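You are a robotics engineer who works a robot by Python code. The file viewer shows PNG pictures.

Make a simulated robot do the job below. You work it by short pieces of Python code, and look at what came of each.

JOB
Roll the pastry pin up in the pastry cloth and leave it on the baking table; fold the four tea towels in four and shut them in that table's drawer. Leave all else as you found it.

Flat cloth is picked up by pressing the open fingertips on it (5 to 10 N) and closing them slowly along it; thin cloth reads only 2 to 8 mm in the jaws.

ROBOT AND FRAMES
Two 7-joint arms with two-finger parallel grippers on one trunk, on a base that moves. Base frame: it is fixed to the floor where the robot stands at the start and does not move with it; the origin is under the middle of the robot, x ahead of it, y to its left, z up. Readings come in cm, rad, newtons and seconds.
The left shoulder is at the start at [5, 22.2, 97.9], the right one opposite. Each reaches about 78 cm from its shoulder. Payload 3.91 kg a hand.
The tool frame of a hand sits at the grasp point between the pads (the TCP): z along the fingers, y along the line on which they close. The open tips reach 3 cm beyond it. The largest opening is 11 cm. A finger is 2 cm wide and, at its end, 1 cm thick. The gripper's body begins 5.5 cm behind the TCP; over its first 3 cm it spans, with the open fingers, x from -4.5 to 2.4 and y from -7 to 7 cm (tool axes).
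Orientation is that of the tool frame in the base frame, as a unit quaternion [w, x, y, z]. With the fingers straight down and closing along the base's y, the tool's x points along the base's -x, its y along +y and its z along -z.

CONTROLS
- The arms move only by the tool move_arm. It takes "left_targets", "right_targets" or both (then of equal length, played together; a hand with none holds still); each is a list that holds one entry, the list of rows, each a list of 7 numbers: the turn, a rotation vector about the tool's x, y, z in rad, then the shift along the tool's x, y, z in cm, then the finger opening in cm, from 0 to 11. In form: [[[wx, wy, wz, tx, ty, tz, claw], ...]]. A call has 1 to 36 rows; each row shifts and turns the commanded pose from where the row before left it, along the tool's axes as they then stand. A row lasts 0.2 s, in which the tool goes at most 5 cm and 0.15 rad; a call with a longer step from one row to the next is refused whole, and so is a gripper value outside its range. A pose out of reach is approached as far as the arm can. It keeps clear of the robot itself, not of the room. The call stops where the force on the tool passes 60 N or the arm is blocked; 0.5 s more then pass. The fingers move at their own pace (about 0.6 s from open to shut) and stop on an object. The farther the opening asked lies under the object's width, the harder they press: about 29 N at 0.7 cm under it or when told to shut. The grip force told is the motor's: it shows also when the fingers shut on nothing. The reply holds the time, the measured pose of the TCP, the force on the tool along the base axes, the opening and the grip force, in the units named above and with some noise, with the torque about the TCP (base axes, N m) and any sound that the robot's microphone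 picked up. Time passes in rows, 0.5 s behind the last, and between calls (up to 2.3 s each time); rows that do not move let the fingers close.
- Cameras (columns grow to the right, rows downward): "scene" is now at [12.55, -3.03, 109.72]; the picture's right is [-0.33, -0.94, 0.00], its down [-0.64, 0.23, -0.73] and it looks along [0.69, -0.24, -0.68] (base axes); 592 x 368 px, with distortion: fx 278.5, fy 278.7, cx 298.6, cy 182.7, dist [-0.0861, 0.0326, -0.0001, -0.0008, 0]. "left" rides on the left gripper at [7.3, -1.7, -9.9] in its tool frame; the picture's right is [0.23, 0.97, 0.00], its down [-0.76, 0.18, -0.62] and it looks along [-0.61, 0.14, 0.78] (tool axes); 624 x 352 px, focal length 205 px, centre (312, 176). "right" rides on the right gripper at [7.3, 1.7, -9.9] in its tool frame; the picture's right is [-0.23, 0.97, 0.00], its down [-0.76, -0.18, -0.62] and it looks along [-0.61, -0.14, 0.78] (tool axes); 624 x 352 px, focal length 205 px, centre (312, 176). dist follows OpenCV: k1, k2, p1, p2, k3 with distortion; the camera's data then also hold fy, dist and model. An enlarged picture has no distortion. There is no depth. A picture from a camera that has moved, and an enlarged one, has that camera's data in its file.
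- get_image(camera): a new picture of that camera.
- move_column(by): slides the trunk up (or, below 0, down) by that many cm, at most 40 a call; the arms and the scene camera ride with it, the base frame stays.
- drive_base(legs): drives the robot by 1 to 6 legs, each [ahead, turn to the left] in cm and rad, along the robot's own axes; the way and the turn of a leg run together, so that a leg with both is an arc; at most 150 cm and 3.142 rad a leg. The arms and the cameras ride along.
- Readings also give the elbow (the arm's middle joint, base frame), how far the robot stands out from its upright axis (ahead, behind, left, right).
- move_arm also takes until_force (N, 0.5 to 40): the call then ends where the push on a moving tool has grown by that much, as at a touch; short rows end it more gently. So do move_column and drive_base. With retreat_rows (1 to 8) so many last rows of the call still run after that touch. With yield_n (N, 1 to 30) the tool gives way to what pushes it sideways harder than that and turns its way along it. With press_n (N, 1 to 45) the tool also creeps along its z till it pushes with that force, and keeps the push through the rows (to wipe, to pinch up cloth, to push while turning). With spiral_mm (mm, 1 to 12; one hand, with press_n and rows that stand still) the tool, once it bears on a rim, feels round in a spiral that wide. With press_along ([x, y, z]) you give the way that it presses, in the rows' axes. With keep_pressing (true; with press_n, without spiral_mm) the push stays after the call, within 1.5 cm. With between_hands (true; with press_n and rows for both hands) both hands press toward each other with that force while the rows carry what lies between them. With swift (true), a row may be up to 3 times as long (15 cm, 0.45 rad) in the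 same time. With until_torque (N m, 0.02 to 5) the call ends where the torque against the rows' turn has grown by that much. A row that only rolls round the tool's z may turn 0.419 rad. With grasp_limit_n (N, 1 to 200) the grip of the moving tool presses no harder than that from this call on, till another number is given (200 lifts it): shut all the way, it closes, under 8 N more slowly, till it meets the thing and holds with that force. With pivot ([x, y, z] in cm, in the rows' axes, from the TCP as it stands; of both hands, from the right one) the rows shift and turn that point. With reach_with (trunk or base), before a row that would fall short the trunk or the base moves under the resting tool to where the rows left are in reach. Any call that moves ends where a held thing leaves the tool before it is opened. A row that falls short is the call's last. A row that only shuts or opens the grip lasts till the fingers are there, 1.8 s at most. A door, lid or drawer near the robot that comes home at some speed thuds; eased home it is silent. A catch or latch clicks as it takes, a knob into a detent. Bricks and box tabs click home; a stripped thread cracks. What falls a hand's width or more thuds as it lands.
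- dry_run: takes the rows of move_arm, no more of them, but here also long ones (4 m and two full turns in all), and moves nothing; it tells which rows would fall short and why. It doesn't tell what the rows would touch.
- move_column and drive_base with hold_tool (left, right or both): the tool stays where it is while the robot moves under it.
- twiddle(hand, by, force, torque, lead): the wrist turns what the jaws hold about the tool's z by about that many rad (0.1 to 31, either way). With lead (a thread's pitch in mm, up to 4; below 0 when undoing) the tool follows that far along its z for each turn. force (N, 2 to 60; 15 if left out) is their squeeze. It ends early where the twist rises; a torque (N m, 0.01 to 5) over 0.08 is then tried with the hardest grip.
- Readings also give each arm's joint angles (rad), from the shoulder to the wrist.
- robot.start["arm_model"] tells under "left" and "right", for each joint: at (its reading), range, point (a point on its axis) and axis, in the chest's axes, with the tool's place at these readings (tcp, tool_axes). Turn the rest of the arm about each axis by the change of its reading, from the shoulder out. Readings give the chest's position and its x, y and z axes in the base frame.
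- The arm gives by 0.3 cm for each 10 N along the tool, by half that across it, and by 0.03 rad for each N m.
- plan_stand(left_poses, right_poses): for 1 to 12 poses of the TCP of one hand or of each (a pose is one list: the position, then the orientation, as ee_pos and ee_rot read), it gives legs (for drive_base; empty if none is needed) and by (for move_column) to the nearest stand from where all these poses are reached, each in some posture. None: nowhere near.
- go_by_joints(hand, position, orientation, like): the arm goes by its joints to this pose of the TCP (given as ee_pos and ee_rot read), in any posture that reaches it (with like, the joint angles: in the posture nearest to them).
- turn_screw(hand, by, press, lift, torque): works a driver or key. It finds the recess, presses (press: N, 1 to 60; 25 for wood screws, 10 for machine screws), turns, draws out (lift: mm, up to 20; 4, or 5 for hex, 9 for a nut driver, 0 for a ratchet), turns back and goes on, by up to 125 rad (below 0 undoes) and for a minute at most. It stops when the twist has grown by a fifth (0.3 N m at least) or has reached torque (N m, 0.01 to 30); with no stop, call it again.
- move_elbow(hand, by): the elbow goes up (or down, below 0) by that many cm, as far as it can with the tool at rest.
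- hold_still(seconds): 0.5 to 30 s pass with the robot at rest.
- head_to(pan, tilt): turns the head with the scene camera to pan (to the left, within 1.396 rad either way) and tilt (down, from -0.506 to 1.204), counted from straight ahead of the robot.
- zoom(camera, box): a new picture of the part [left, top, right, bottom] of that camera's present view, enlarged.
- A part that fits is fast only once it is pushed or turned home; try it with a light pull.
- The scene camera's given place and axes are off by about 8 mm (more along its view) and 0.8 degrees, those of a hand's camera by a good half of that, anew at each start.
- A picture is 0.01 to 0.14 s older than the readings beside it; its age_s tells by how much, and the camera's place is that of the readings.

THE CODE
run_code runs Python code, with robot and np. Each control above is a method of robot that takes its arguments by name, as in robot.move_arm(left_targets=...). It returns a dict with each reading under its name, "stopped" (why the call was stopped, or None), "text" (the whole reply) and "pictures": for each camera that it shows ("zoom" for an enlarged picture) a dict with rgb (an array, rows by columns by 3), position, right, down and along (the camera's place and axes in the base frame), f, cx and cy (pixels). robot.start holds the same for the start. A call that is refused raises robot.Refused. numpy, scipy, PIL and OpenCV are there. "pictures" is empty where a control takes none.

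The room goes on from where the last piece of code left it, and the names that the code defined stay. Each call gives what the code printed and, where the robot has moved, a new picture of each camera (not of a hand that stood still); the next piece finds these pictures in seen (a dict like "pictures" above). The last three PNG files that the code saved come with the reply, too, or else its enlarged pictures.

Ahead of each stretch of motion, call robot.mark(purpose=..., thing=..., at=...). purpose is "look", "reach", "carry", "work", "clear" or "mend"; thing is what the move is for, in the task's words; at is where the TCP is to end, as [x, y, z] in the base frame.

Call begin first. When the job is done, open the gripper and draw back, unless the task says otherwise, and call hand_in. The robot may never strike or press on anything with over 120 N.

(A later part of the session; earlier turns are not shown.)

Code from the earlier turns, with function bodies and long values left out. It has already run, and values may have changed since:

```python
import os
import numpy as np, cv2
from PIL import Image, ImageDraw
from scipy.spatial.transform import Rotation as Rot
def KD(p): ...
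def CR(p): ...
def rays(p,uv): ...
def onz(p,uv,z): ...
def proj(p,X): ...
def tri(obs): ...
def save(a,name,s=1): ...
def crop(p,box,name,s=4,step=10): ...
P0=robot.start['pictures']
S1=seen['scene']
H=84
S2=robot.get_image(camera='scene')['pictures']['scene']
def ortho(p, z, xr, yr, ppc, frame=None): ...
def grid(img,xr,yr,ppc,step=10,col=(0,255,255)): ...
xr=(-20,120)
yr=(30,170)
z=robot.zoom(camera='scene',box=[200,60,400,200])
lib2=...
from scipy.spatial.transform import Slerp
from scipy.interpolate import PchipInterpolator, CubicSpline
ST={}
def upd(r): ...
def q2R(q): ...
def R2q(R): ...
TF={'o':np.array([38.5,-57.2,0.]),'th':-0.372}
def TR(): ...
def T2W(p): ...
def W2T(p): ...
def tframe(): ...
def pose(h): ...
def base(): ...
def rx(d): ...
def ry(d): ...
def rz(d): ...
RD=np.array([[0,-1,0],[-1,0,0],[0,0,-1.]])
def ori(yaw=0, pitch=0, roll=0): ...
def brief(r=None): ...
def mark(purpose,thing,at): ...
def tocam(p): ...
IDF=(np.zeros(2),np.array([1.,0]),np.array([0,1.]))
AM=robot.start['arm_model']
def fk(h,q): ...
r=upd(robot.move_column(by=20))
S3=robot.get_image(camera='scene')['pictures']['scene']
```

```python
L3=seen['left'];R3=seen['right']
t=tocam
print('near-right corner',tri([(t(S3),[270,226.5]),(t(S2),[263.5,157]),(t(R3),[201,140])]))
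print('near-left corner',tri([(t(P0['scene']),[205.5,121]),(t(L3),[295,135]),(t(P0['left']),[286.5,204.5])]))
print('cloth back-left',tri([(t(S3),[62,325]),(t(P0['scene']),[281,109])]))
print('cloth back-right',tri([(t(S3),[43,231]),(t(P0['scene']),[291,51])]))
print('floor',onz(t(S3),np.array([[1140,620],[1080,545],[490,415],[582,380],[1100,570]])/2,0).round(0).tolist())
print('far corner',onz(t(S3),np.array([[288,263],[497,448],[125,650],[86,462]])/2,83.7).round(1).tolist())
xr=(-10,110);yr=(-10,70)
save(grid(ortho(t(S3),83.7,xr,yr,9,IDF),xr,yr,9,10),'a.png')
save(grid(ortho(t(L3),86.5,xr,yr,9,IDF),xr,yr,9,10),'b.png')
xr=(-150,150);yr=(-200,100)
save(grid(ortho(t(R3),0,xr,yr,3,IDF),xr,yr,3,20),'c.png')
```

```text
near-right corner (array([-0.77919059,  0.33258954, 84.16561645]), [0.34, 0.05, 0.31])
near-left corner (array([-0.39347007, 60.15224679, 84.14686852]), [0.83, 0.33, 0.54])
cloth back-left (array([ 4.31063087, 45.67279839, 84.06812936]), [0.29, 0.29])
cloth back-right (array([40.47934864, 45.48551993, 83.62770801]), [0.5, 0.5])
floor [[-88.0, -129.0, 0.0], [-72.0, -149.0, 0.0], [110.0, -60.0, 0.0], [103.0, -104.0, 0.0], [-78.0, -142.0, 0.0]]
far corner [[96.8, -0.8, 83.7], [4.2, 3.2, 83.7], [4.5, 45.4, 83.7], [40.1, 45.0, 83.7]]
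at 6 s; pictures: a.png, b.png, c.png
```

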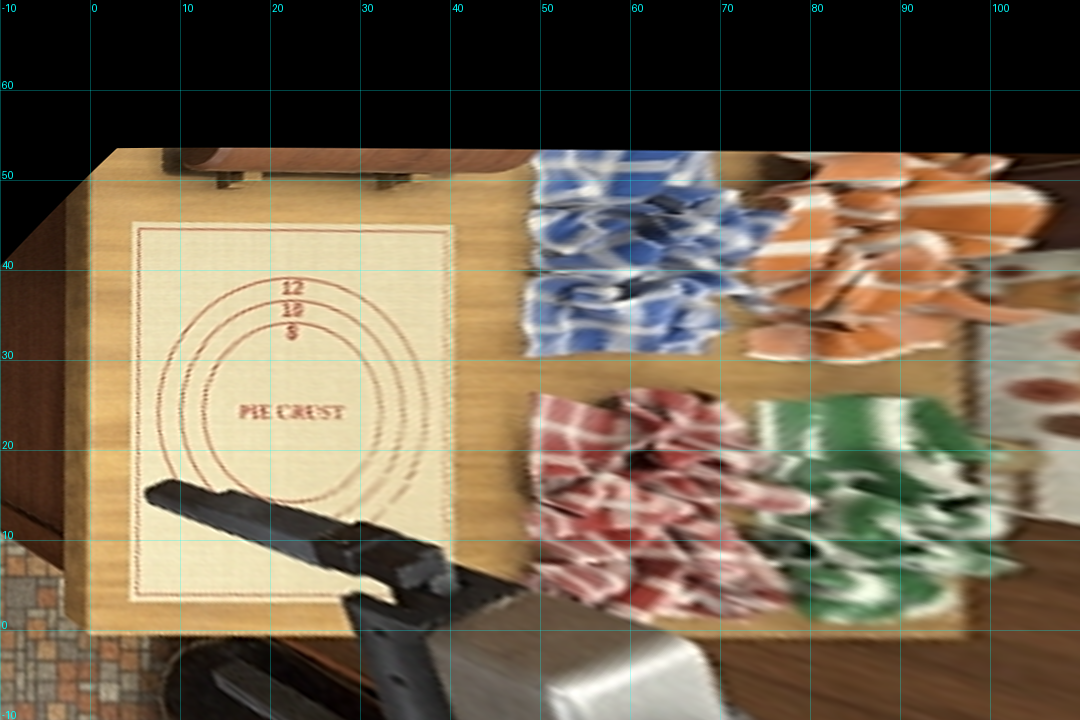

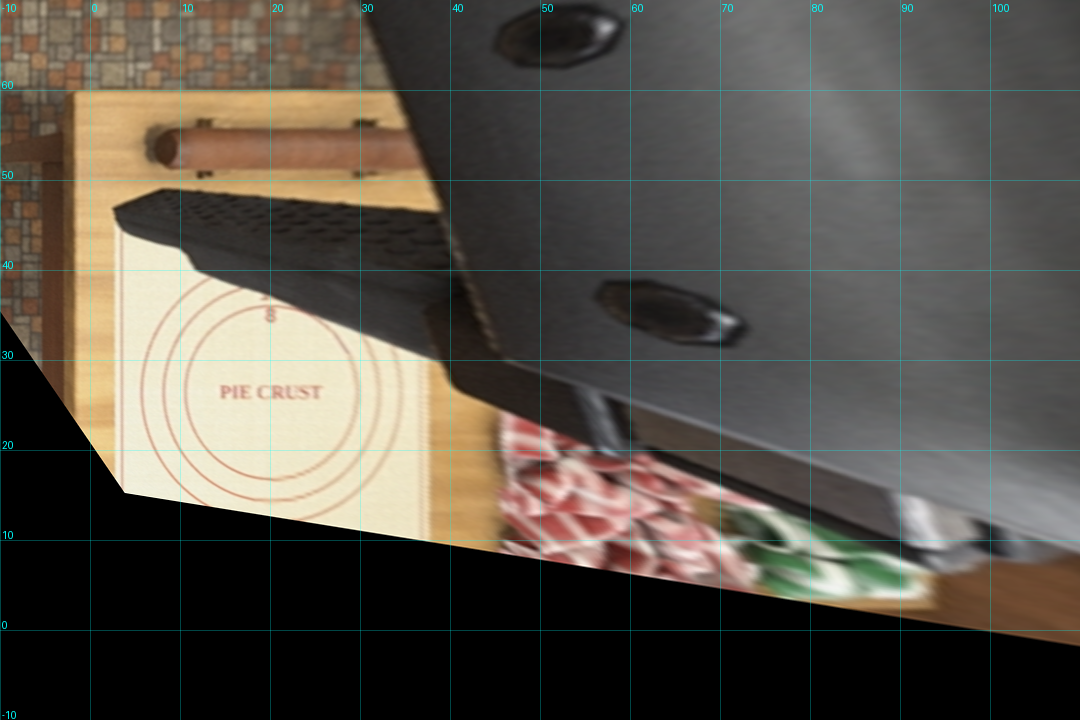

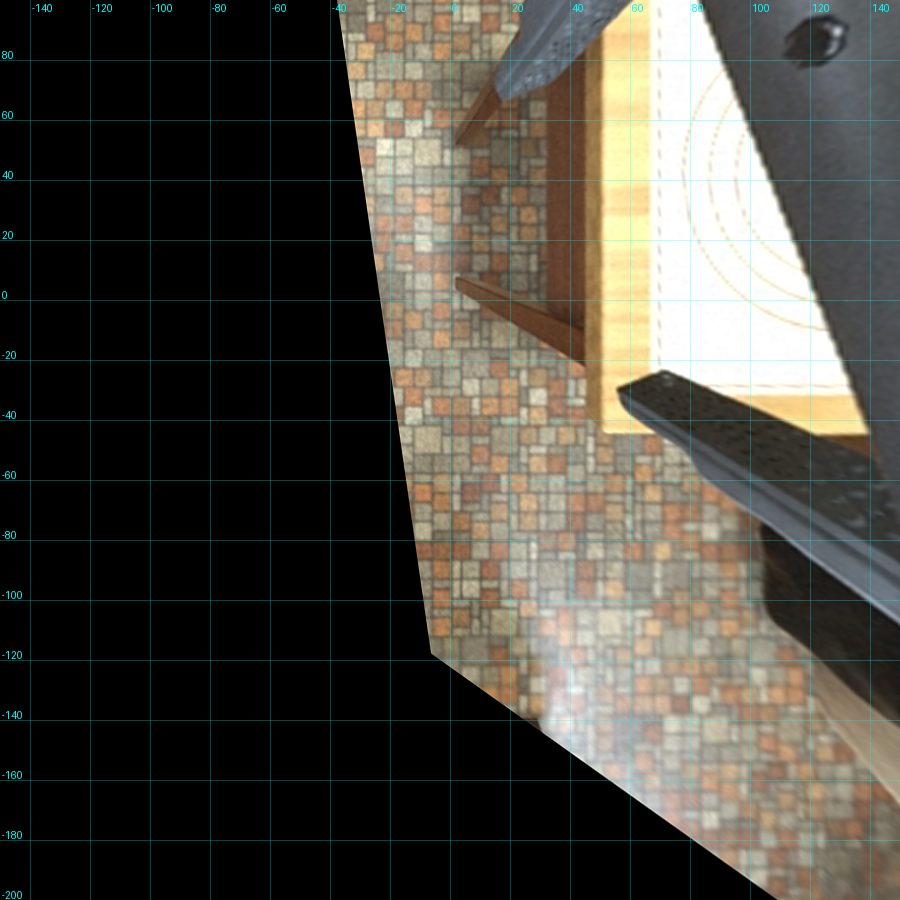

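```python
lib3 = r'''
def sample(p0,R0,g0,wps,ease=True):
    # wps: (p,R,gap,nrows); None keeps the value before
    P=[np.array(p0,float)];Rs=[R0];G=[g0];T=[0]
    for p,R,g,n in wps:
        P.append(P[-1] if p is None else np.array(p,float));Rs.append(Rs[-1] if R is None else R);G.append(G[-1] if g is None else g);T.append(T[-1]+n)
    T=np.array(T,float);P=np.array(P);ts=np.arange(1,T[-1]+1)
    from scipy.interpolate import CubicHermiteSpline
    def herm(Y):
        Y=np.array(Y,float); sl=np.diff(Y,axis=0)/np.diff(T).reshape(-1,*[1]*(Y.ndim-1))
        d=PchipInterpolator(T,Y).derivative()(T) if len(T)>2 else np.array([sl[0],sl[0]])
        d[0]=sl[0]*(0.5 if ease else 1); d[-1]=sl[-1]*(0.4 if ease else 1)
        return CubicHermiteSpline(T,Y,d)(ts)
    Ps=herm(P)
    ang=[0]+[np.linalg.norm(Rot.from_matrix(Rs[i].T@Rs[i+1]).as_rotvec())+1e-6 for i in range(len(Rs)-1)]
    ca=np.cumsum(ang); s=np.clip(herm(ca),0,ca[-1])
    RR=Slerp(ca,Rot.from_matrix(np.array(Rs)))(s).as_matrix()
    GG=np.interp(ts,T,G)
    return list(zip(Ps,RR,GG))
def torows(p0,R0,seq):
    rows=[];p=np.array(p0,float);R=R0
    for P,Rn,g in seq:
        w=Rot.from_matrix(R.T@Rn).as_rotvec(); t=R.T@(np.array(P)-p)
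        rows.append([float(x) for x in(*w,*t,min(11,max(0,g)))]);p=np.array(P,float);R=Rn
    return rows
GC={'left':11.,'right':11.}
def mk(h,wps,ease=True,start=None):
    p,R=pose(h) if start is None else start
    return torows(p,R,sample(p,R,GC[h],wps,ease))
def lim(rows):
    a=np.array(rows); return len(rows),round(float(np.linalg.norm(a[:,3:6],axis=1).max()),2),round(float(np.linalg.norm(a[:,:3],axis=1).max()),3)
LAST={}
def run(L=None,R=None,dry=False,quiet=False,**kw):
    a={}
    if L is not None: a['left_targets']=[L]
    if R is not None: a['right_targets']=[R]
    if dry:
        print([lim(x[0]) for x in a.values()]); r=robot.dry_run(**a); print(r['text']); return r
    r=upd(robot.move_arm(**a,**kw))
    if L is not None: GC['left']=L[-1][6]
    if R is not None: GC['right']=R[-1][6]
    LAST['r']=r
    if not quiet: brief(r)
    return r
def go(L=None,R=None,dry=False,ease=True,**kw):
    return run(mk('left',L,ease) if L is not None else None, mk('right',R,ease) if R is not None else None,dry=dry,**kw)
def B2T(p):
    b=base(); c,s=np.cos(b[2]),np.sin(b[2])  # p=(right, ahead, z)
    return np.array([b[0]+c*p[0]-s*p[1],b[1]+s*p[0]+c*p[1],p[2]])
def pic(c='scene'): return tocam(robot.get_image(camera=c)['pictures'][c])
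def zoom(box,c='scene'): return tocam(robot.zoom(camera=c,box=[int(round(v)) for v in box])['pictures']['zoom'])
'''
open('lib3.py','w').write(lib3); exec(lib3)
hd=np.degrees(base()[2])
L=[(B2T([-21,29,103]),ori(hd,15),11,10)]; Rr=[(B2T([21,29,103]),ori(hd,15),11,10)]
go(L,Rr,dry=True)
print(pose('left')[1].round(2),ori(hd).round(2))
```

```text
[(10, 3.77, 0.033), (10, 1.84, 0.033)]
left hand would fall short: row 9, 10 (row 9: joint 4 at its end (1 is at the shoulder); short by 1.0 cm and 0.017 rad; the last pose is in reach with the trunk moved by -10.0 cm; with reach_with the robot looks for a place from which the rows are in reach)
right hand would fall short: row 8, 9, 10 (row 8: joint 4 at its end (1 is at the shoulder); short by 1.6 cm and 0.035 rad; the last pose is in reach with the trunk moved by -10.0 cm; with reach_with the robot looks for a place from which the rows are in reach)
[[-0.93 -0.36  0.  ]
 [-0.36  0.93  0.  ]
 [ 0.    0.   -1.  ]] [[-0.93 -0.36  0.  ]
 [-0.36  0.93  0.  ]
 [ 0.    0.   -1.  ]]
at 6 s; pictures: scene
```

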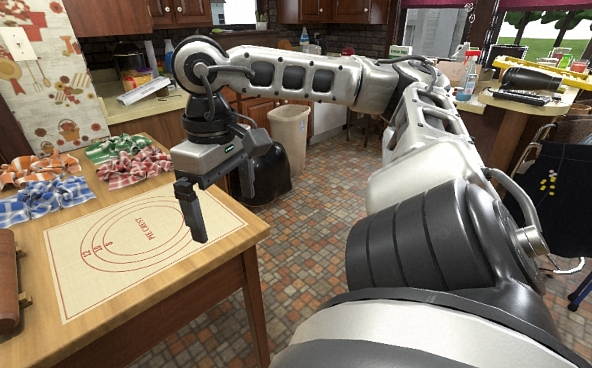

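```python
L=[(B2T([-23,37,102]),ori(hd,15),11,9)]; Rr=[(B2T([23,37,102]),ori(hd,15),11,9)]
mark('reach','baking table',L[0][0])
r=go(L,Rr)
r=upd(robot.head_to(pan=-0.45,tilt=0.6))
r=upd(robot.drive_base(legs=[[8,-1.15]])); brief(r)
S4=pic(); save(S4,'a.png',2)
xr=(-200,150);yr=(-220,60)
save(grid(ortho(S4,0,xr,yr,3,IDF),xr,yr,3,20),'c.png')
```

```text
stopped=None left joints allow a turn about the tool's z of: [0.873, -4.887] | right joints allow a turn about the tool's z of: [4.887, -1.047]
l p=[-30.5, 74.4, 102.1] z=[0.24, 0.1, -0.97] y=[-0.36, 0.93, 0.0] gap=11.00 gf=0.0 F=[-1.6, -0.3, 1.3] q=[1.66, 1.16, -1.57, 2.31, -1.73, 1.5, -1.99] el=[-57.0, 91.0, 119.0]
r p=[-13.8, 31.5, 102.1] z=[0.24, 0.1, -0.97] y=[-0.36, 0.93, 0.0] gap=11.00 gf=0.1 F=[-0.4, -2.3, -0.8] q=[2.18, 1.08, -2.15, 2.31, -1.63, 1.26, -1.94] el=[-22.0, 2.0, 126.0]
base=[-56.669, 39.515, -1.199] chestz=117.9 t=8.2 out=[40.0, 29.0, 54.0, 54.0]
stopped=None 
l p=[-6.4, 29.2, 102.1] z=[0.19, -0.18, -0.97] y=[0.69, 0.72, 0.0] gap=11.00 gf=0.1 F=[0.3, 2.4, 1.5] q=[1.66, 1.16, -1.57, 2.31, -1.72, 1.51, -1.99] el=[-2.0, 60.0, 119.0]
r p=[-38.0, -4.2, 102.1] z=[0.19, -0.17, -0.97] y=[0.69, 0.72, 0.0] gap=11.00 gf=0.0 F=[-2.8, -0.3, 0.1] q=[2.18, 1.08, -2.15, 2.31, -1.63, 1.26, -1.94] el=[-69.0, -9.0, 126.0]
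base=[-49.26, 37.639, -2.328] chestz=117.9 t=13.1 out=[40.0, 29.0, 54.0, 54.0]
at 13 s; pictures: scene, right, left, a.png, c.png
```

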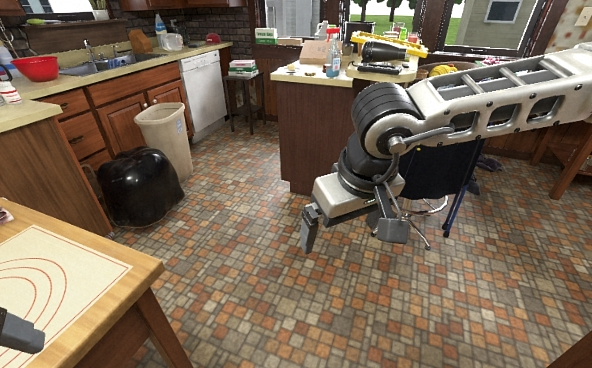

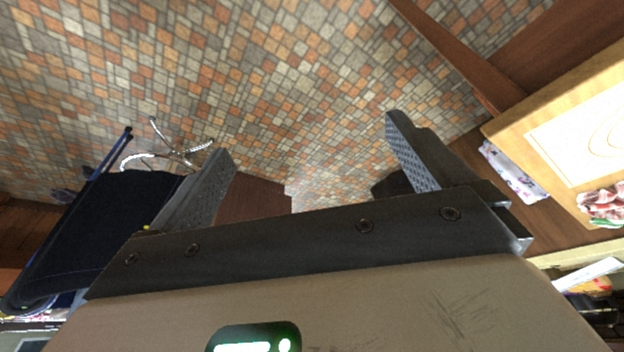

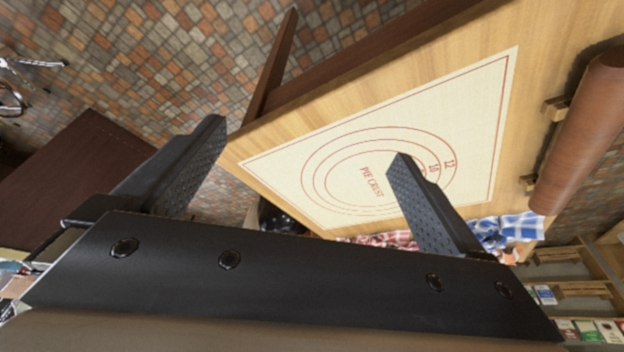

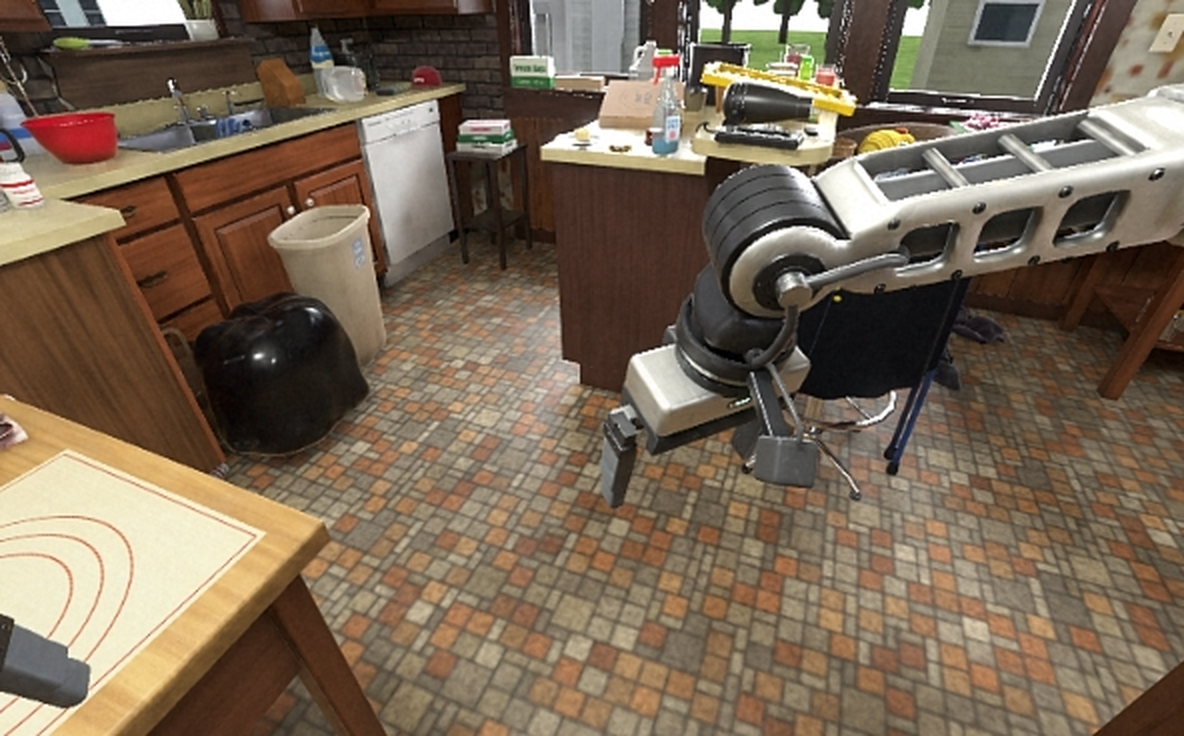

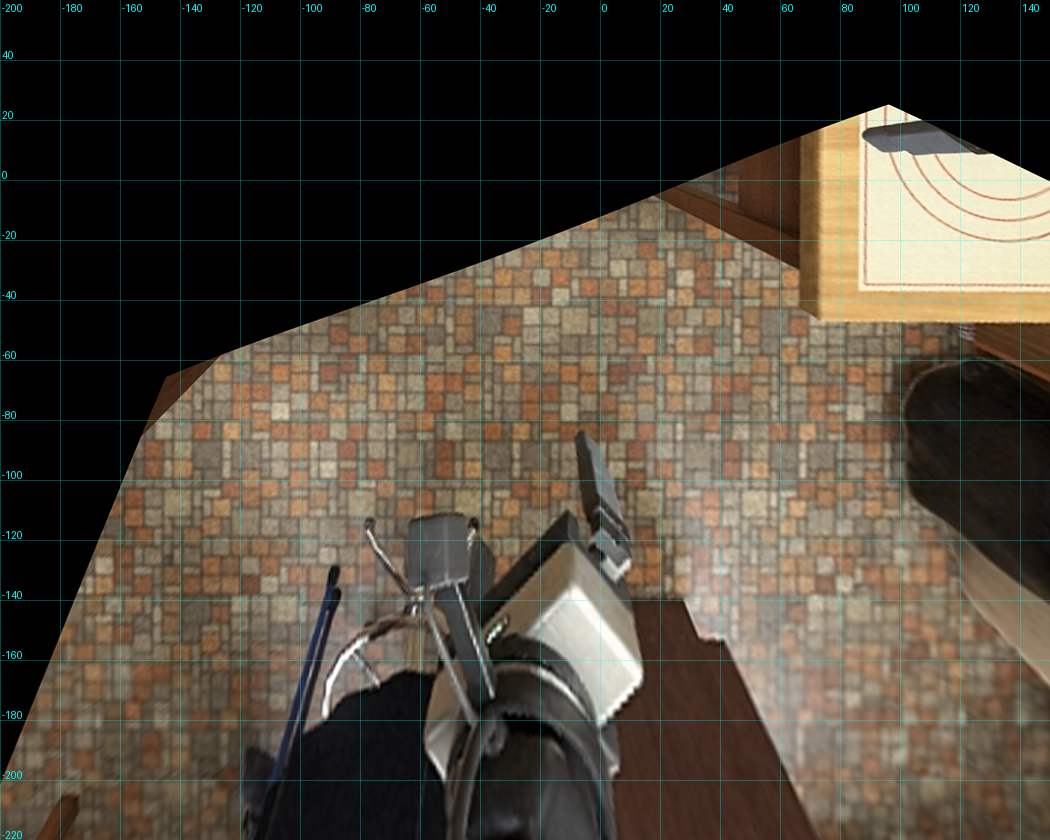

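```python
mark('look','way to the drawer side of the baking table',pose('right')[0])
r=upd(robot.head_to(pan=-1.2,tilt=0.6))
S5=pic(); save(S5,'a.png',2)
xr=(-250,50);yr=(-160,120)
save(grid(ortho(S5,0,xr,yr,3,IDF),xr,yr,3,20),'c.png')
```

```text
at 15 s; pictures: scene, a.png, c.png
```

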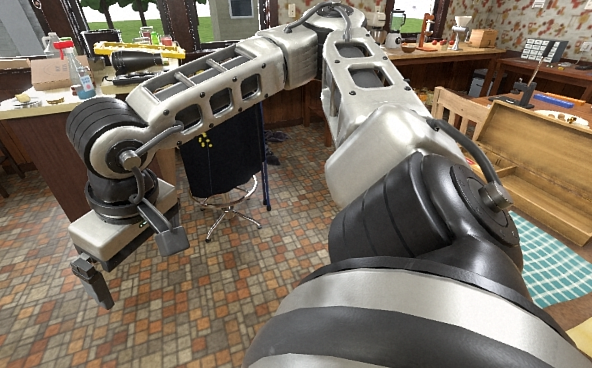

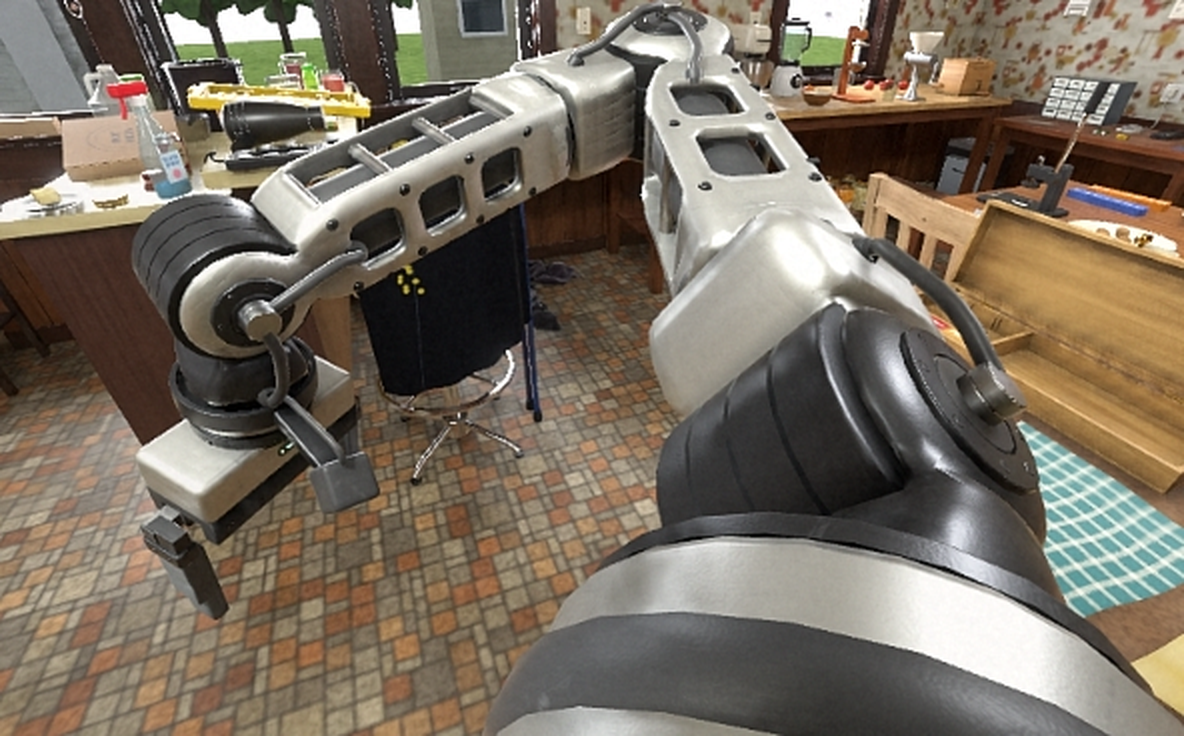

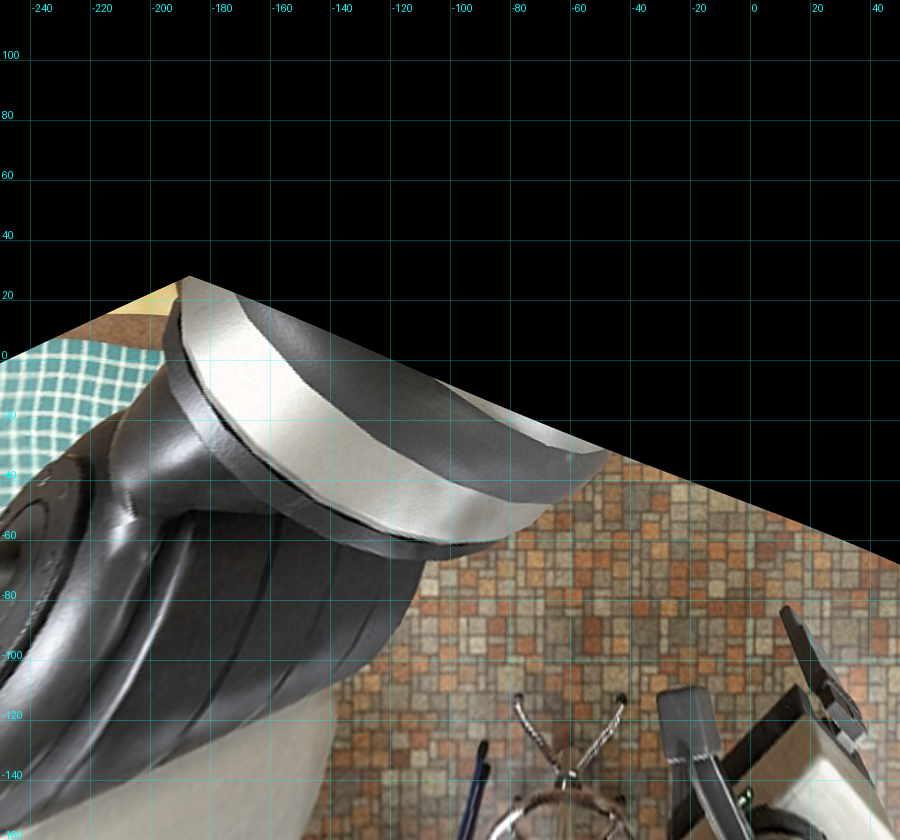

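```python
def simlegs(legs):
    a,b,t=base(); t+=np.pi/2
    for d,w in legs:
        for i in range(100):
            a+=d/100*np.cos(t+w/200); b+=d/100*np.sin(t+w/200); t+=w/100
        print(round(a,1),round(b,1),round(np.degrees(t),1))
legs=[[12,-0.778],[45,0],[67.6,1.536],[17,0],[28.3,1.571]]
simlegs(legs)
mark('reach','baking table',[13,-5,102])
r=upd(robot.head_to(pan=0.0,tilt=0.8))
r=upd(robot.drive_base(legs=legs)); brief(r)
S6=pic(); save(S6,'a.png',2)
```

```text
-44.4 27.0 -87.9
-42.8 -18.0 -87.9
1.2 -60.4 0.1
18.2 -60.4 0.1
36.2 -42.4 90.1
stopped=None cut short: leg 3, 5
l p=[14.6, -2.9, 102.1] z=[0.01, 0.26, -0.97] y=[-1.0, 0.04, 0.0] gap=11.00 gf=0.1 F=[-2.6, -1.4, 0.6] q=[1.66, 1.16, -1.56, 2.31, -1.73, 1.51, -1.99] el=[-12.0, -20.0, 119.0]
r p=[60.6, -4.7, 102.1] z=[0.01, 0.26, -0.97] y=[-1.0, 0.04, 0.0] gap=11.00 gf=0.0 F=[0.4, -1.0, -0.3] q=[2.17, 1.08, -2.14, 2.31, -1.63, 1.26, -1.94] el=[85.0, -24.0, 126.0]
base=[36.263, -40.725, -0.042] chestz=117.9 t=29.8 out=[40.0, 29.0, 54.0, 54.0]
at 30 s; pictures: scene, right, left, a.png
```

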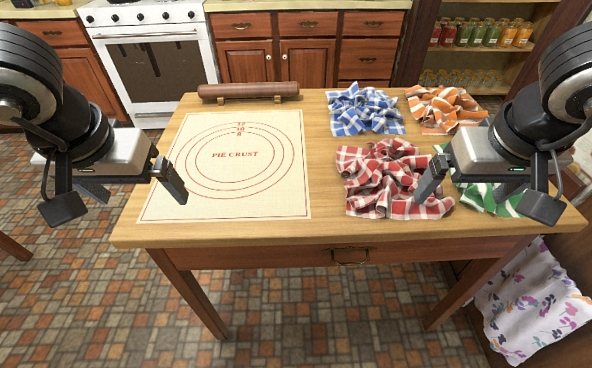

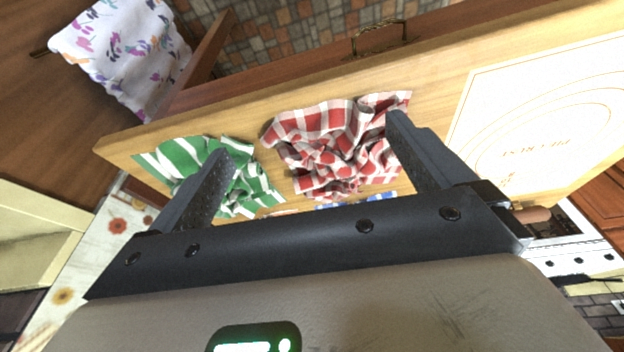

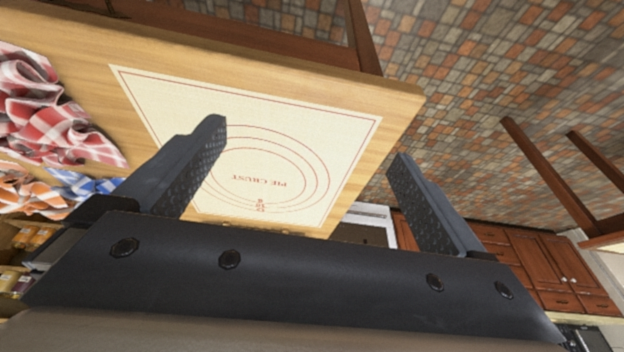

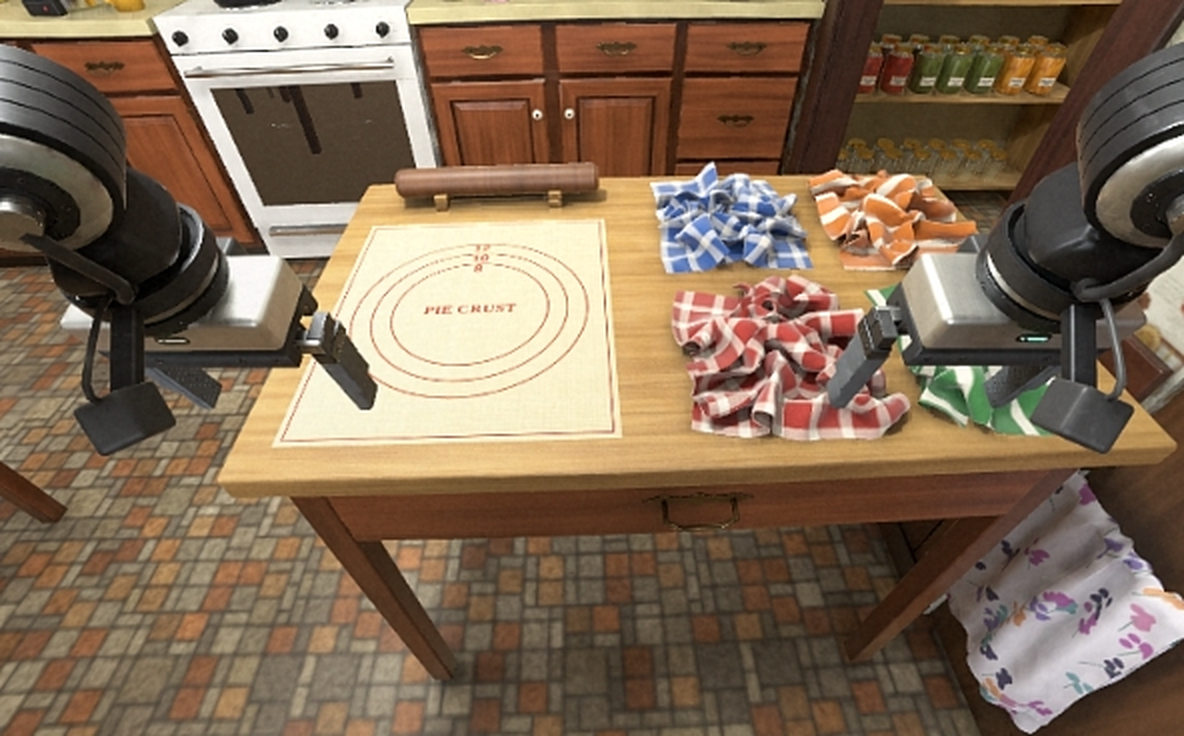

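```python
L6=pic('left');R6=pic('right')
Zp=zoom([185,65,315,125]); save(Zp,'a.png',2)
Zh=zoom([305,230,395,280]); save(Zh,'b.png',2)
xr=(-10,110);yr=(-10,70)
save(grid(ortho(S6,84,xr,yr,9,IDF),xr,yr,9,10),'c.png')
print(S6['position'])
```

```text
[ 36.84790149 -28.05547996 129.26      ]
at 30 s; pictures: a.png, b.png, c.png
```

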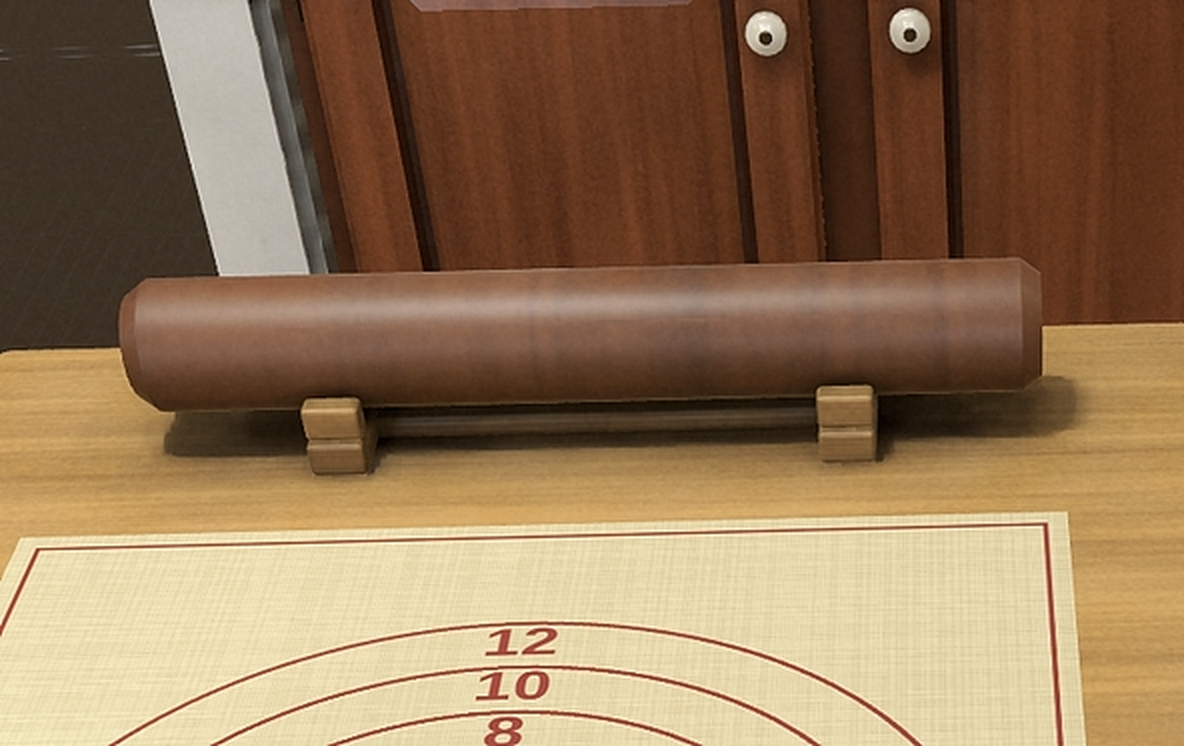

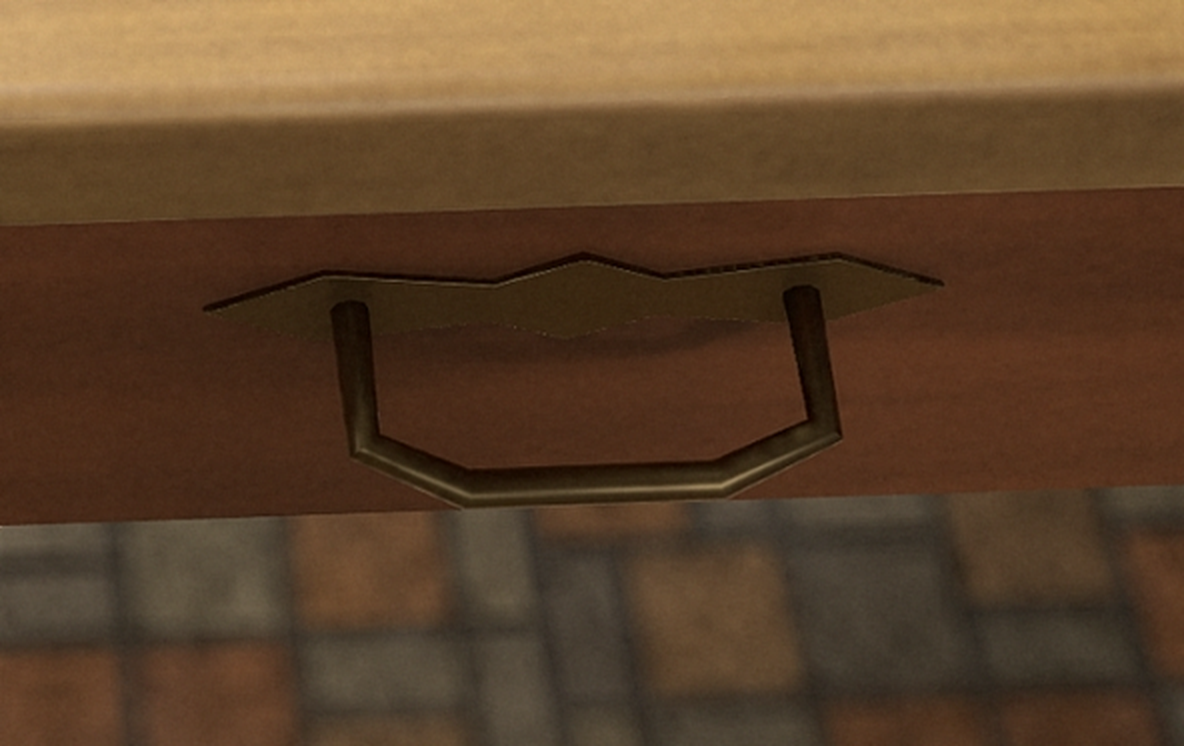

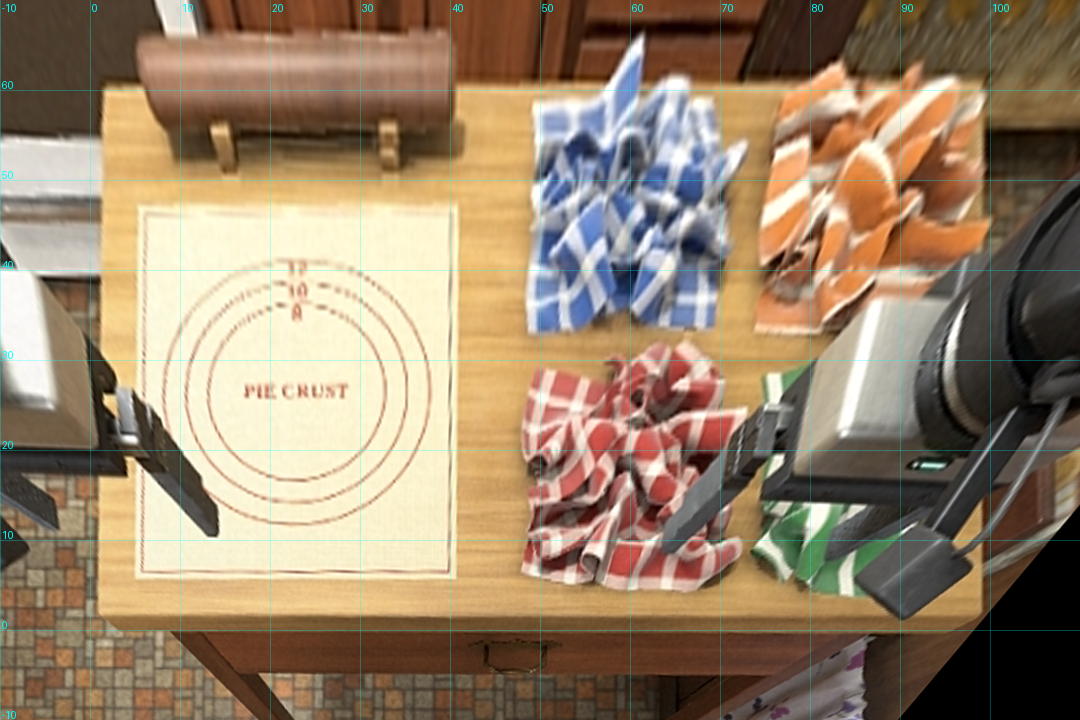

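```python
Zb=zoom([315,70,425,145]); save(Zb,'a.png',2)
Zo=zoom([395,70,505,145]); save(Zo,'b.png',2)
Zr=zoom([325,130,470,225]); save(Zr,'c.png',2)
```

```text
at 30 s; pictures: a.png, b.png, c.png
```

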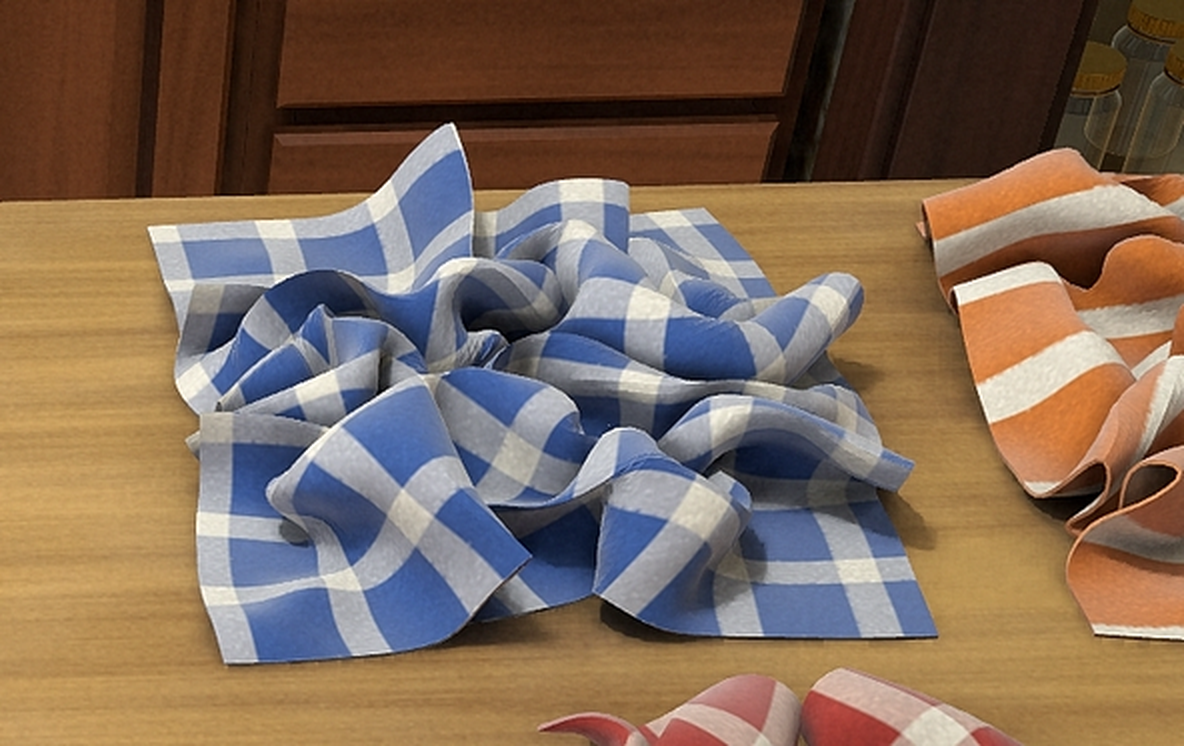

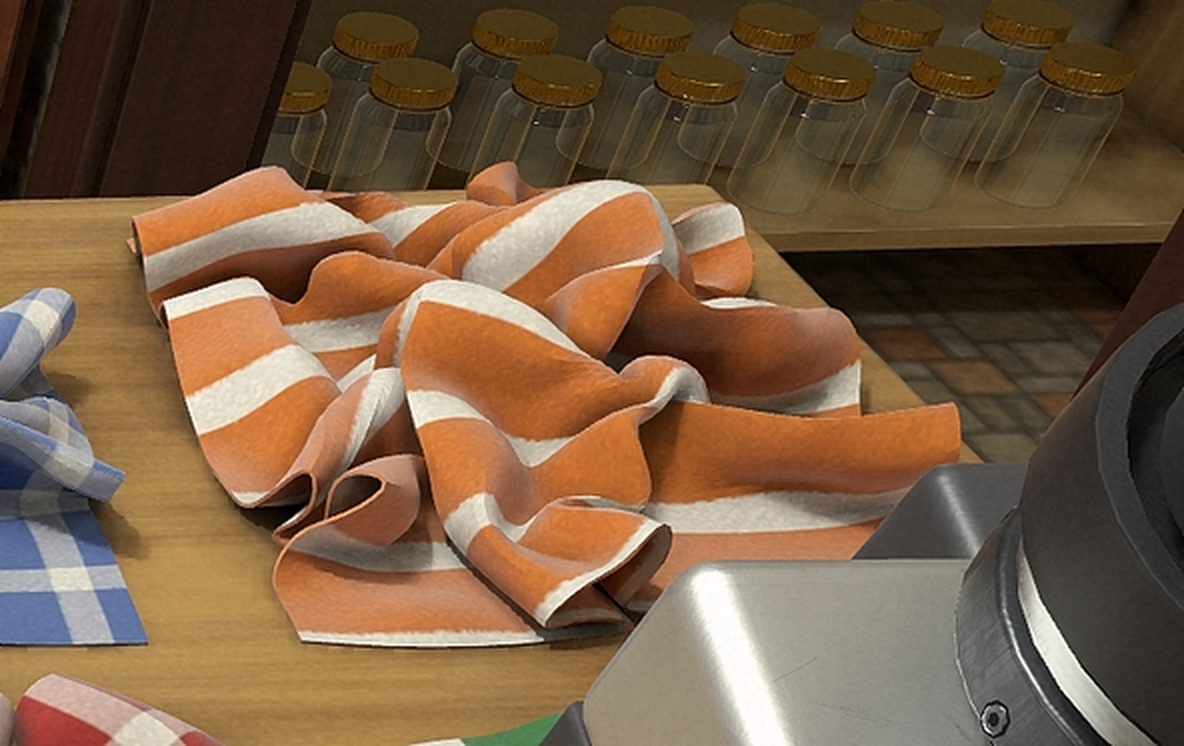

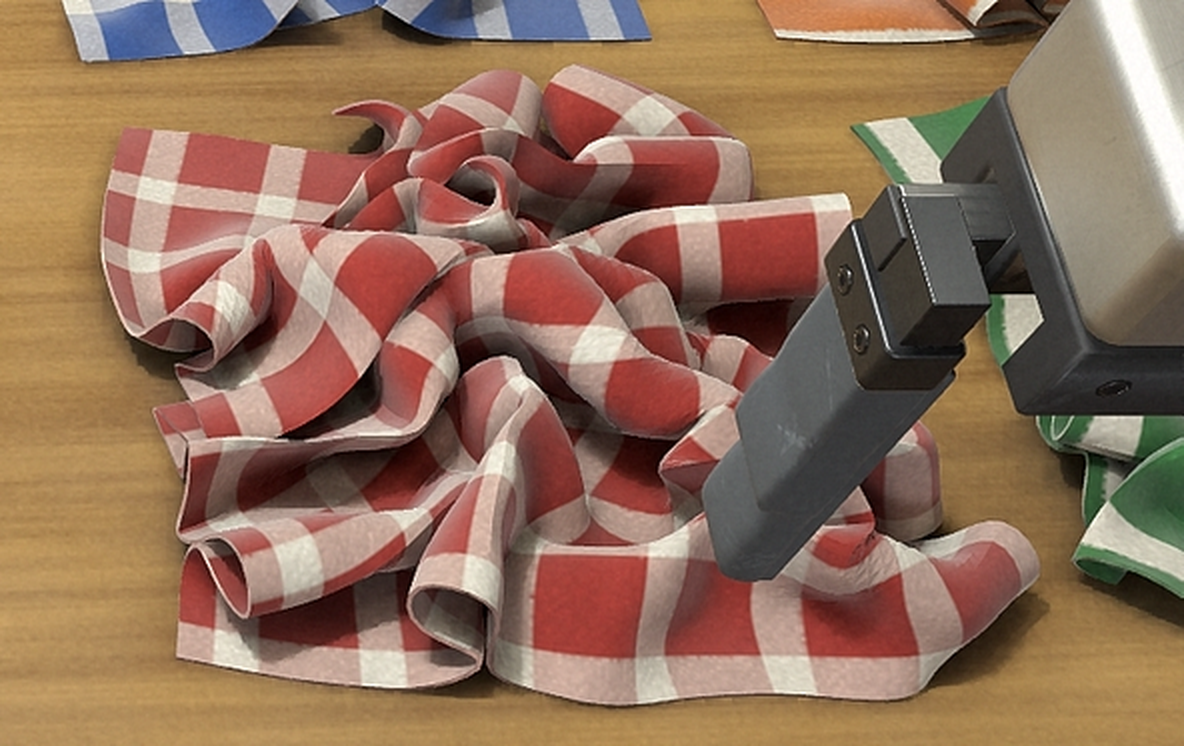

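```python
print(sorted(os.listdir('pics')))
im=Image.open('pics/'+sorted(os.listdir('pics'))[-1]); print(im.info)
Zc=zoom([120,95,330,230]); save(Zc,'a.png',2)
ZL=zoom([95,50,395,235],'left'); save(ZL,'b.png',2)
ZR=zoom([430,20,624,200],'right'); save(ZR,'c.png',2)
```

```text
['000_left.json', '000_left.png', '000_right.json', '000_right.png', '000_scene.json', '000_scene.png', '001_left.json', '001_left.png', '001_right.json', '001_right.png', '001_scene.json', '001_scene.png', '002_zoom.json', '002_zoom.png', '003_zoom.json', '003_zoom.png', '005_left.json', '005_left.png', '005_right.json', '005_right.png', '005_scene.json', '005_scene.png', '006_zoom.json', '006_zoom.png', '008_scene.json', '008_scene.png', '009_left.json', '009_left.png', '009_right.json', '009_right.png', '009_scene.json', '009_scene.png', '010_zoom.json', '010_zoom.png', '012_scene.json', '012_scene.png', '013_left.json', '013_left.png', '013_right.json', '013_right.png', '013_scene.json', '013_scene.png', '015_left.json', '015_left.png', '015_right.json', '015_right.png', '015_scene.json', '015_scene.png', '019_scene.json', '019_scene.png', '020_left.json', '020_left.png', '020_right.json', '020_right.png', '020_scene.json', '020_scene.png', '022_scene.json', '022_scene.png', '023_left.json', '023_left.png', '023_right.json', '023_right.png', '023_scene.json', '023_scene.png', '026_scene.json', '026_scene.png', '027_left.json', '027_left.png', '027_right.json', '027_right.png', '027_scene.json', '027_scene.png', '028_left.json', '028_left.png', '029_right.json', '029_right.png', '030_zoom.json', '030_zoom.png', '031_zoom.json', '031_zoom.png', '032_zoom.json', '032_zoom.png', '033_zoom.json', '033_zoom.png', '034_zoom.json', '034_zoom.png']
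{}
at 30 s; pictures: a.png, b.png, c.png
```

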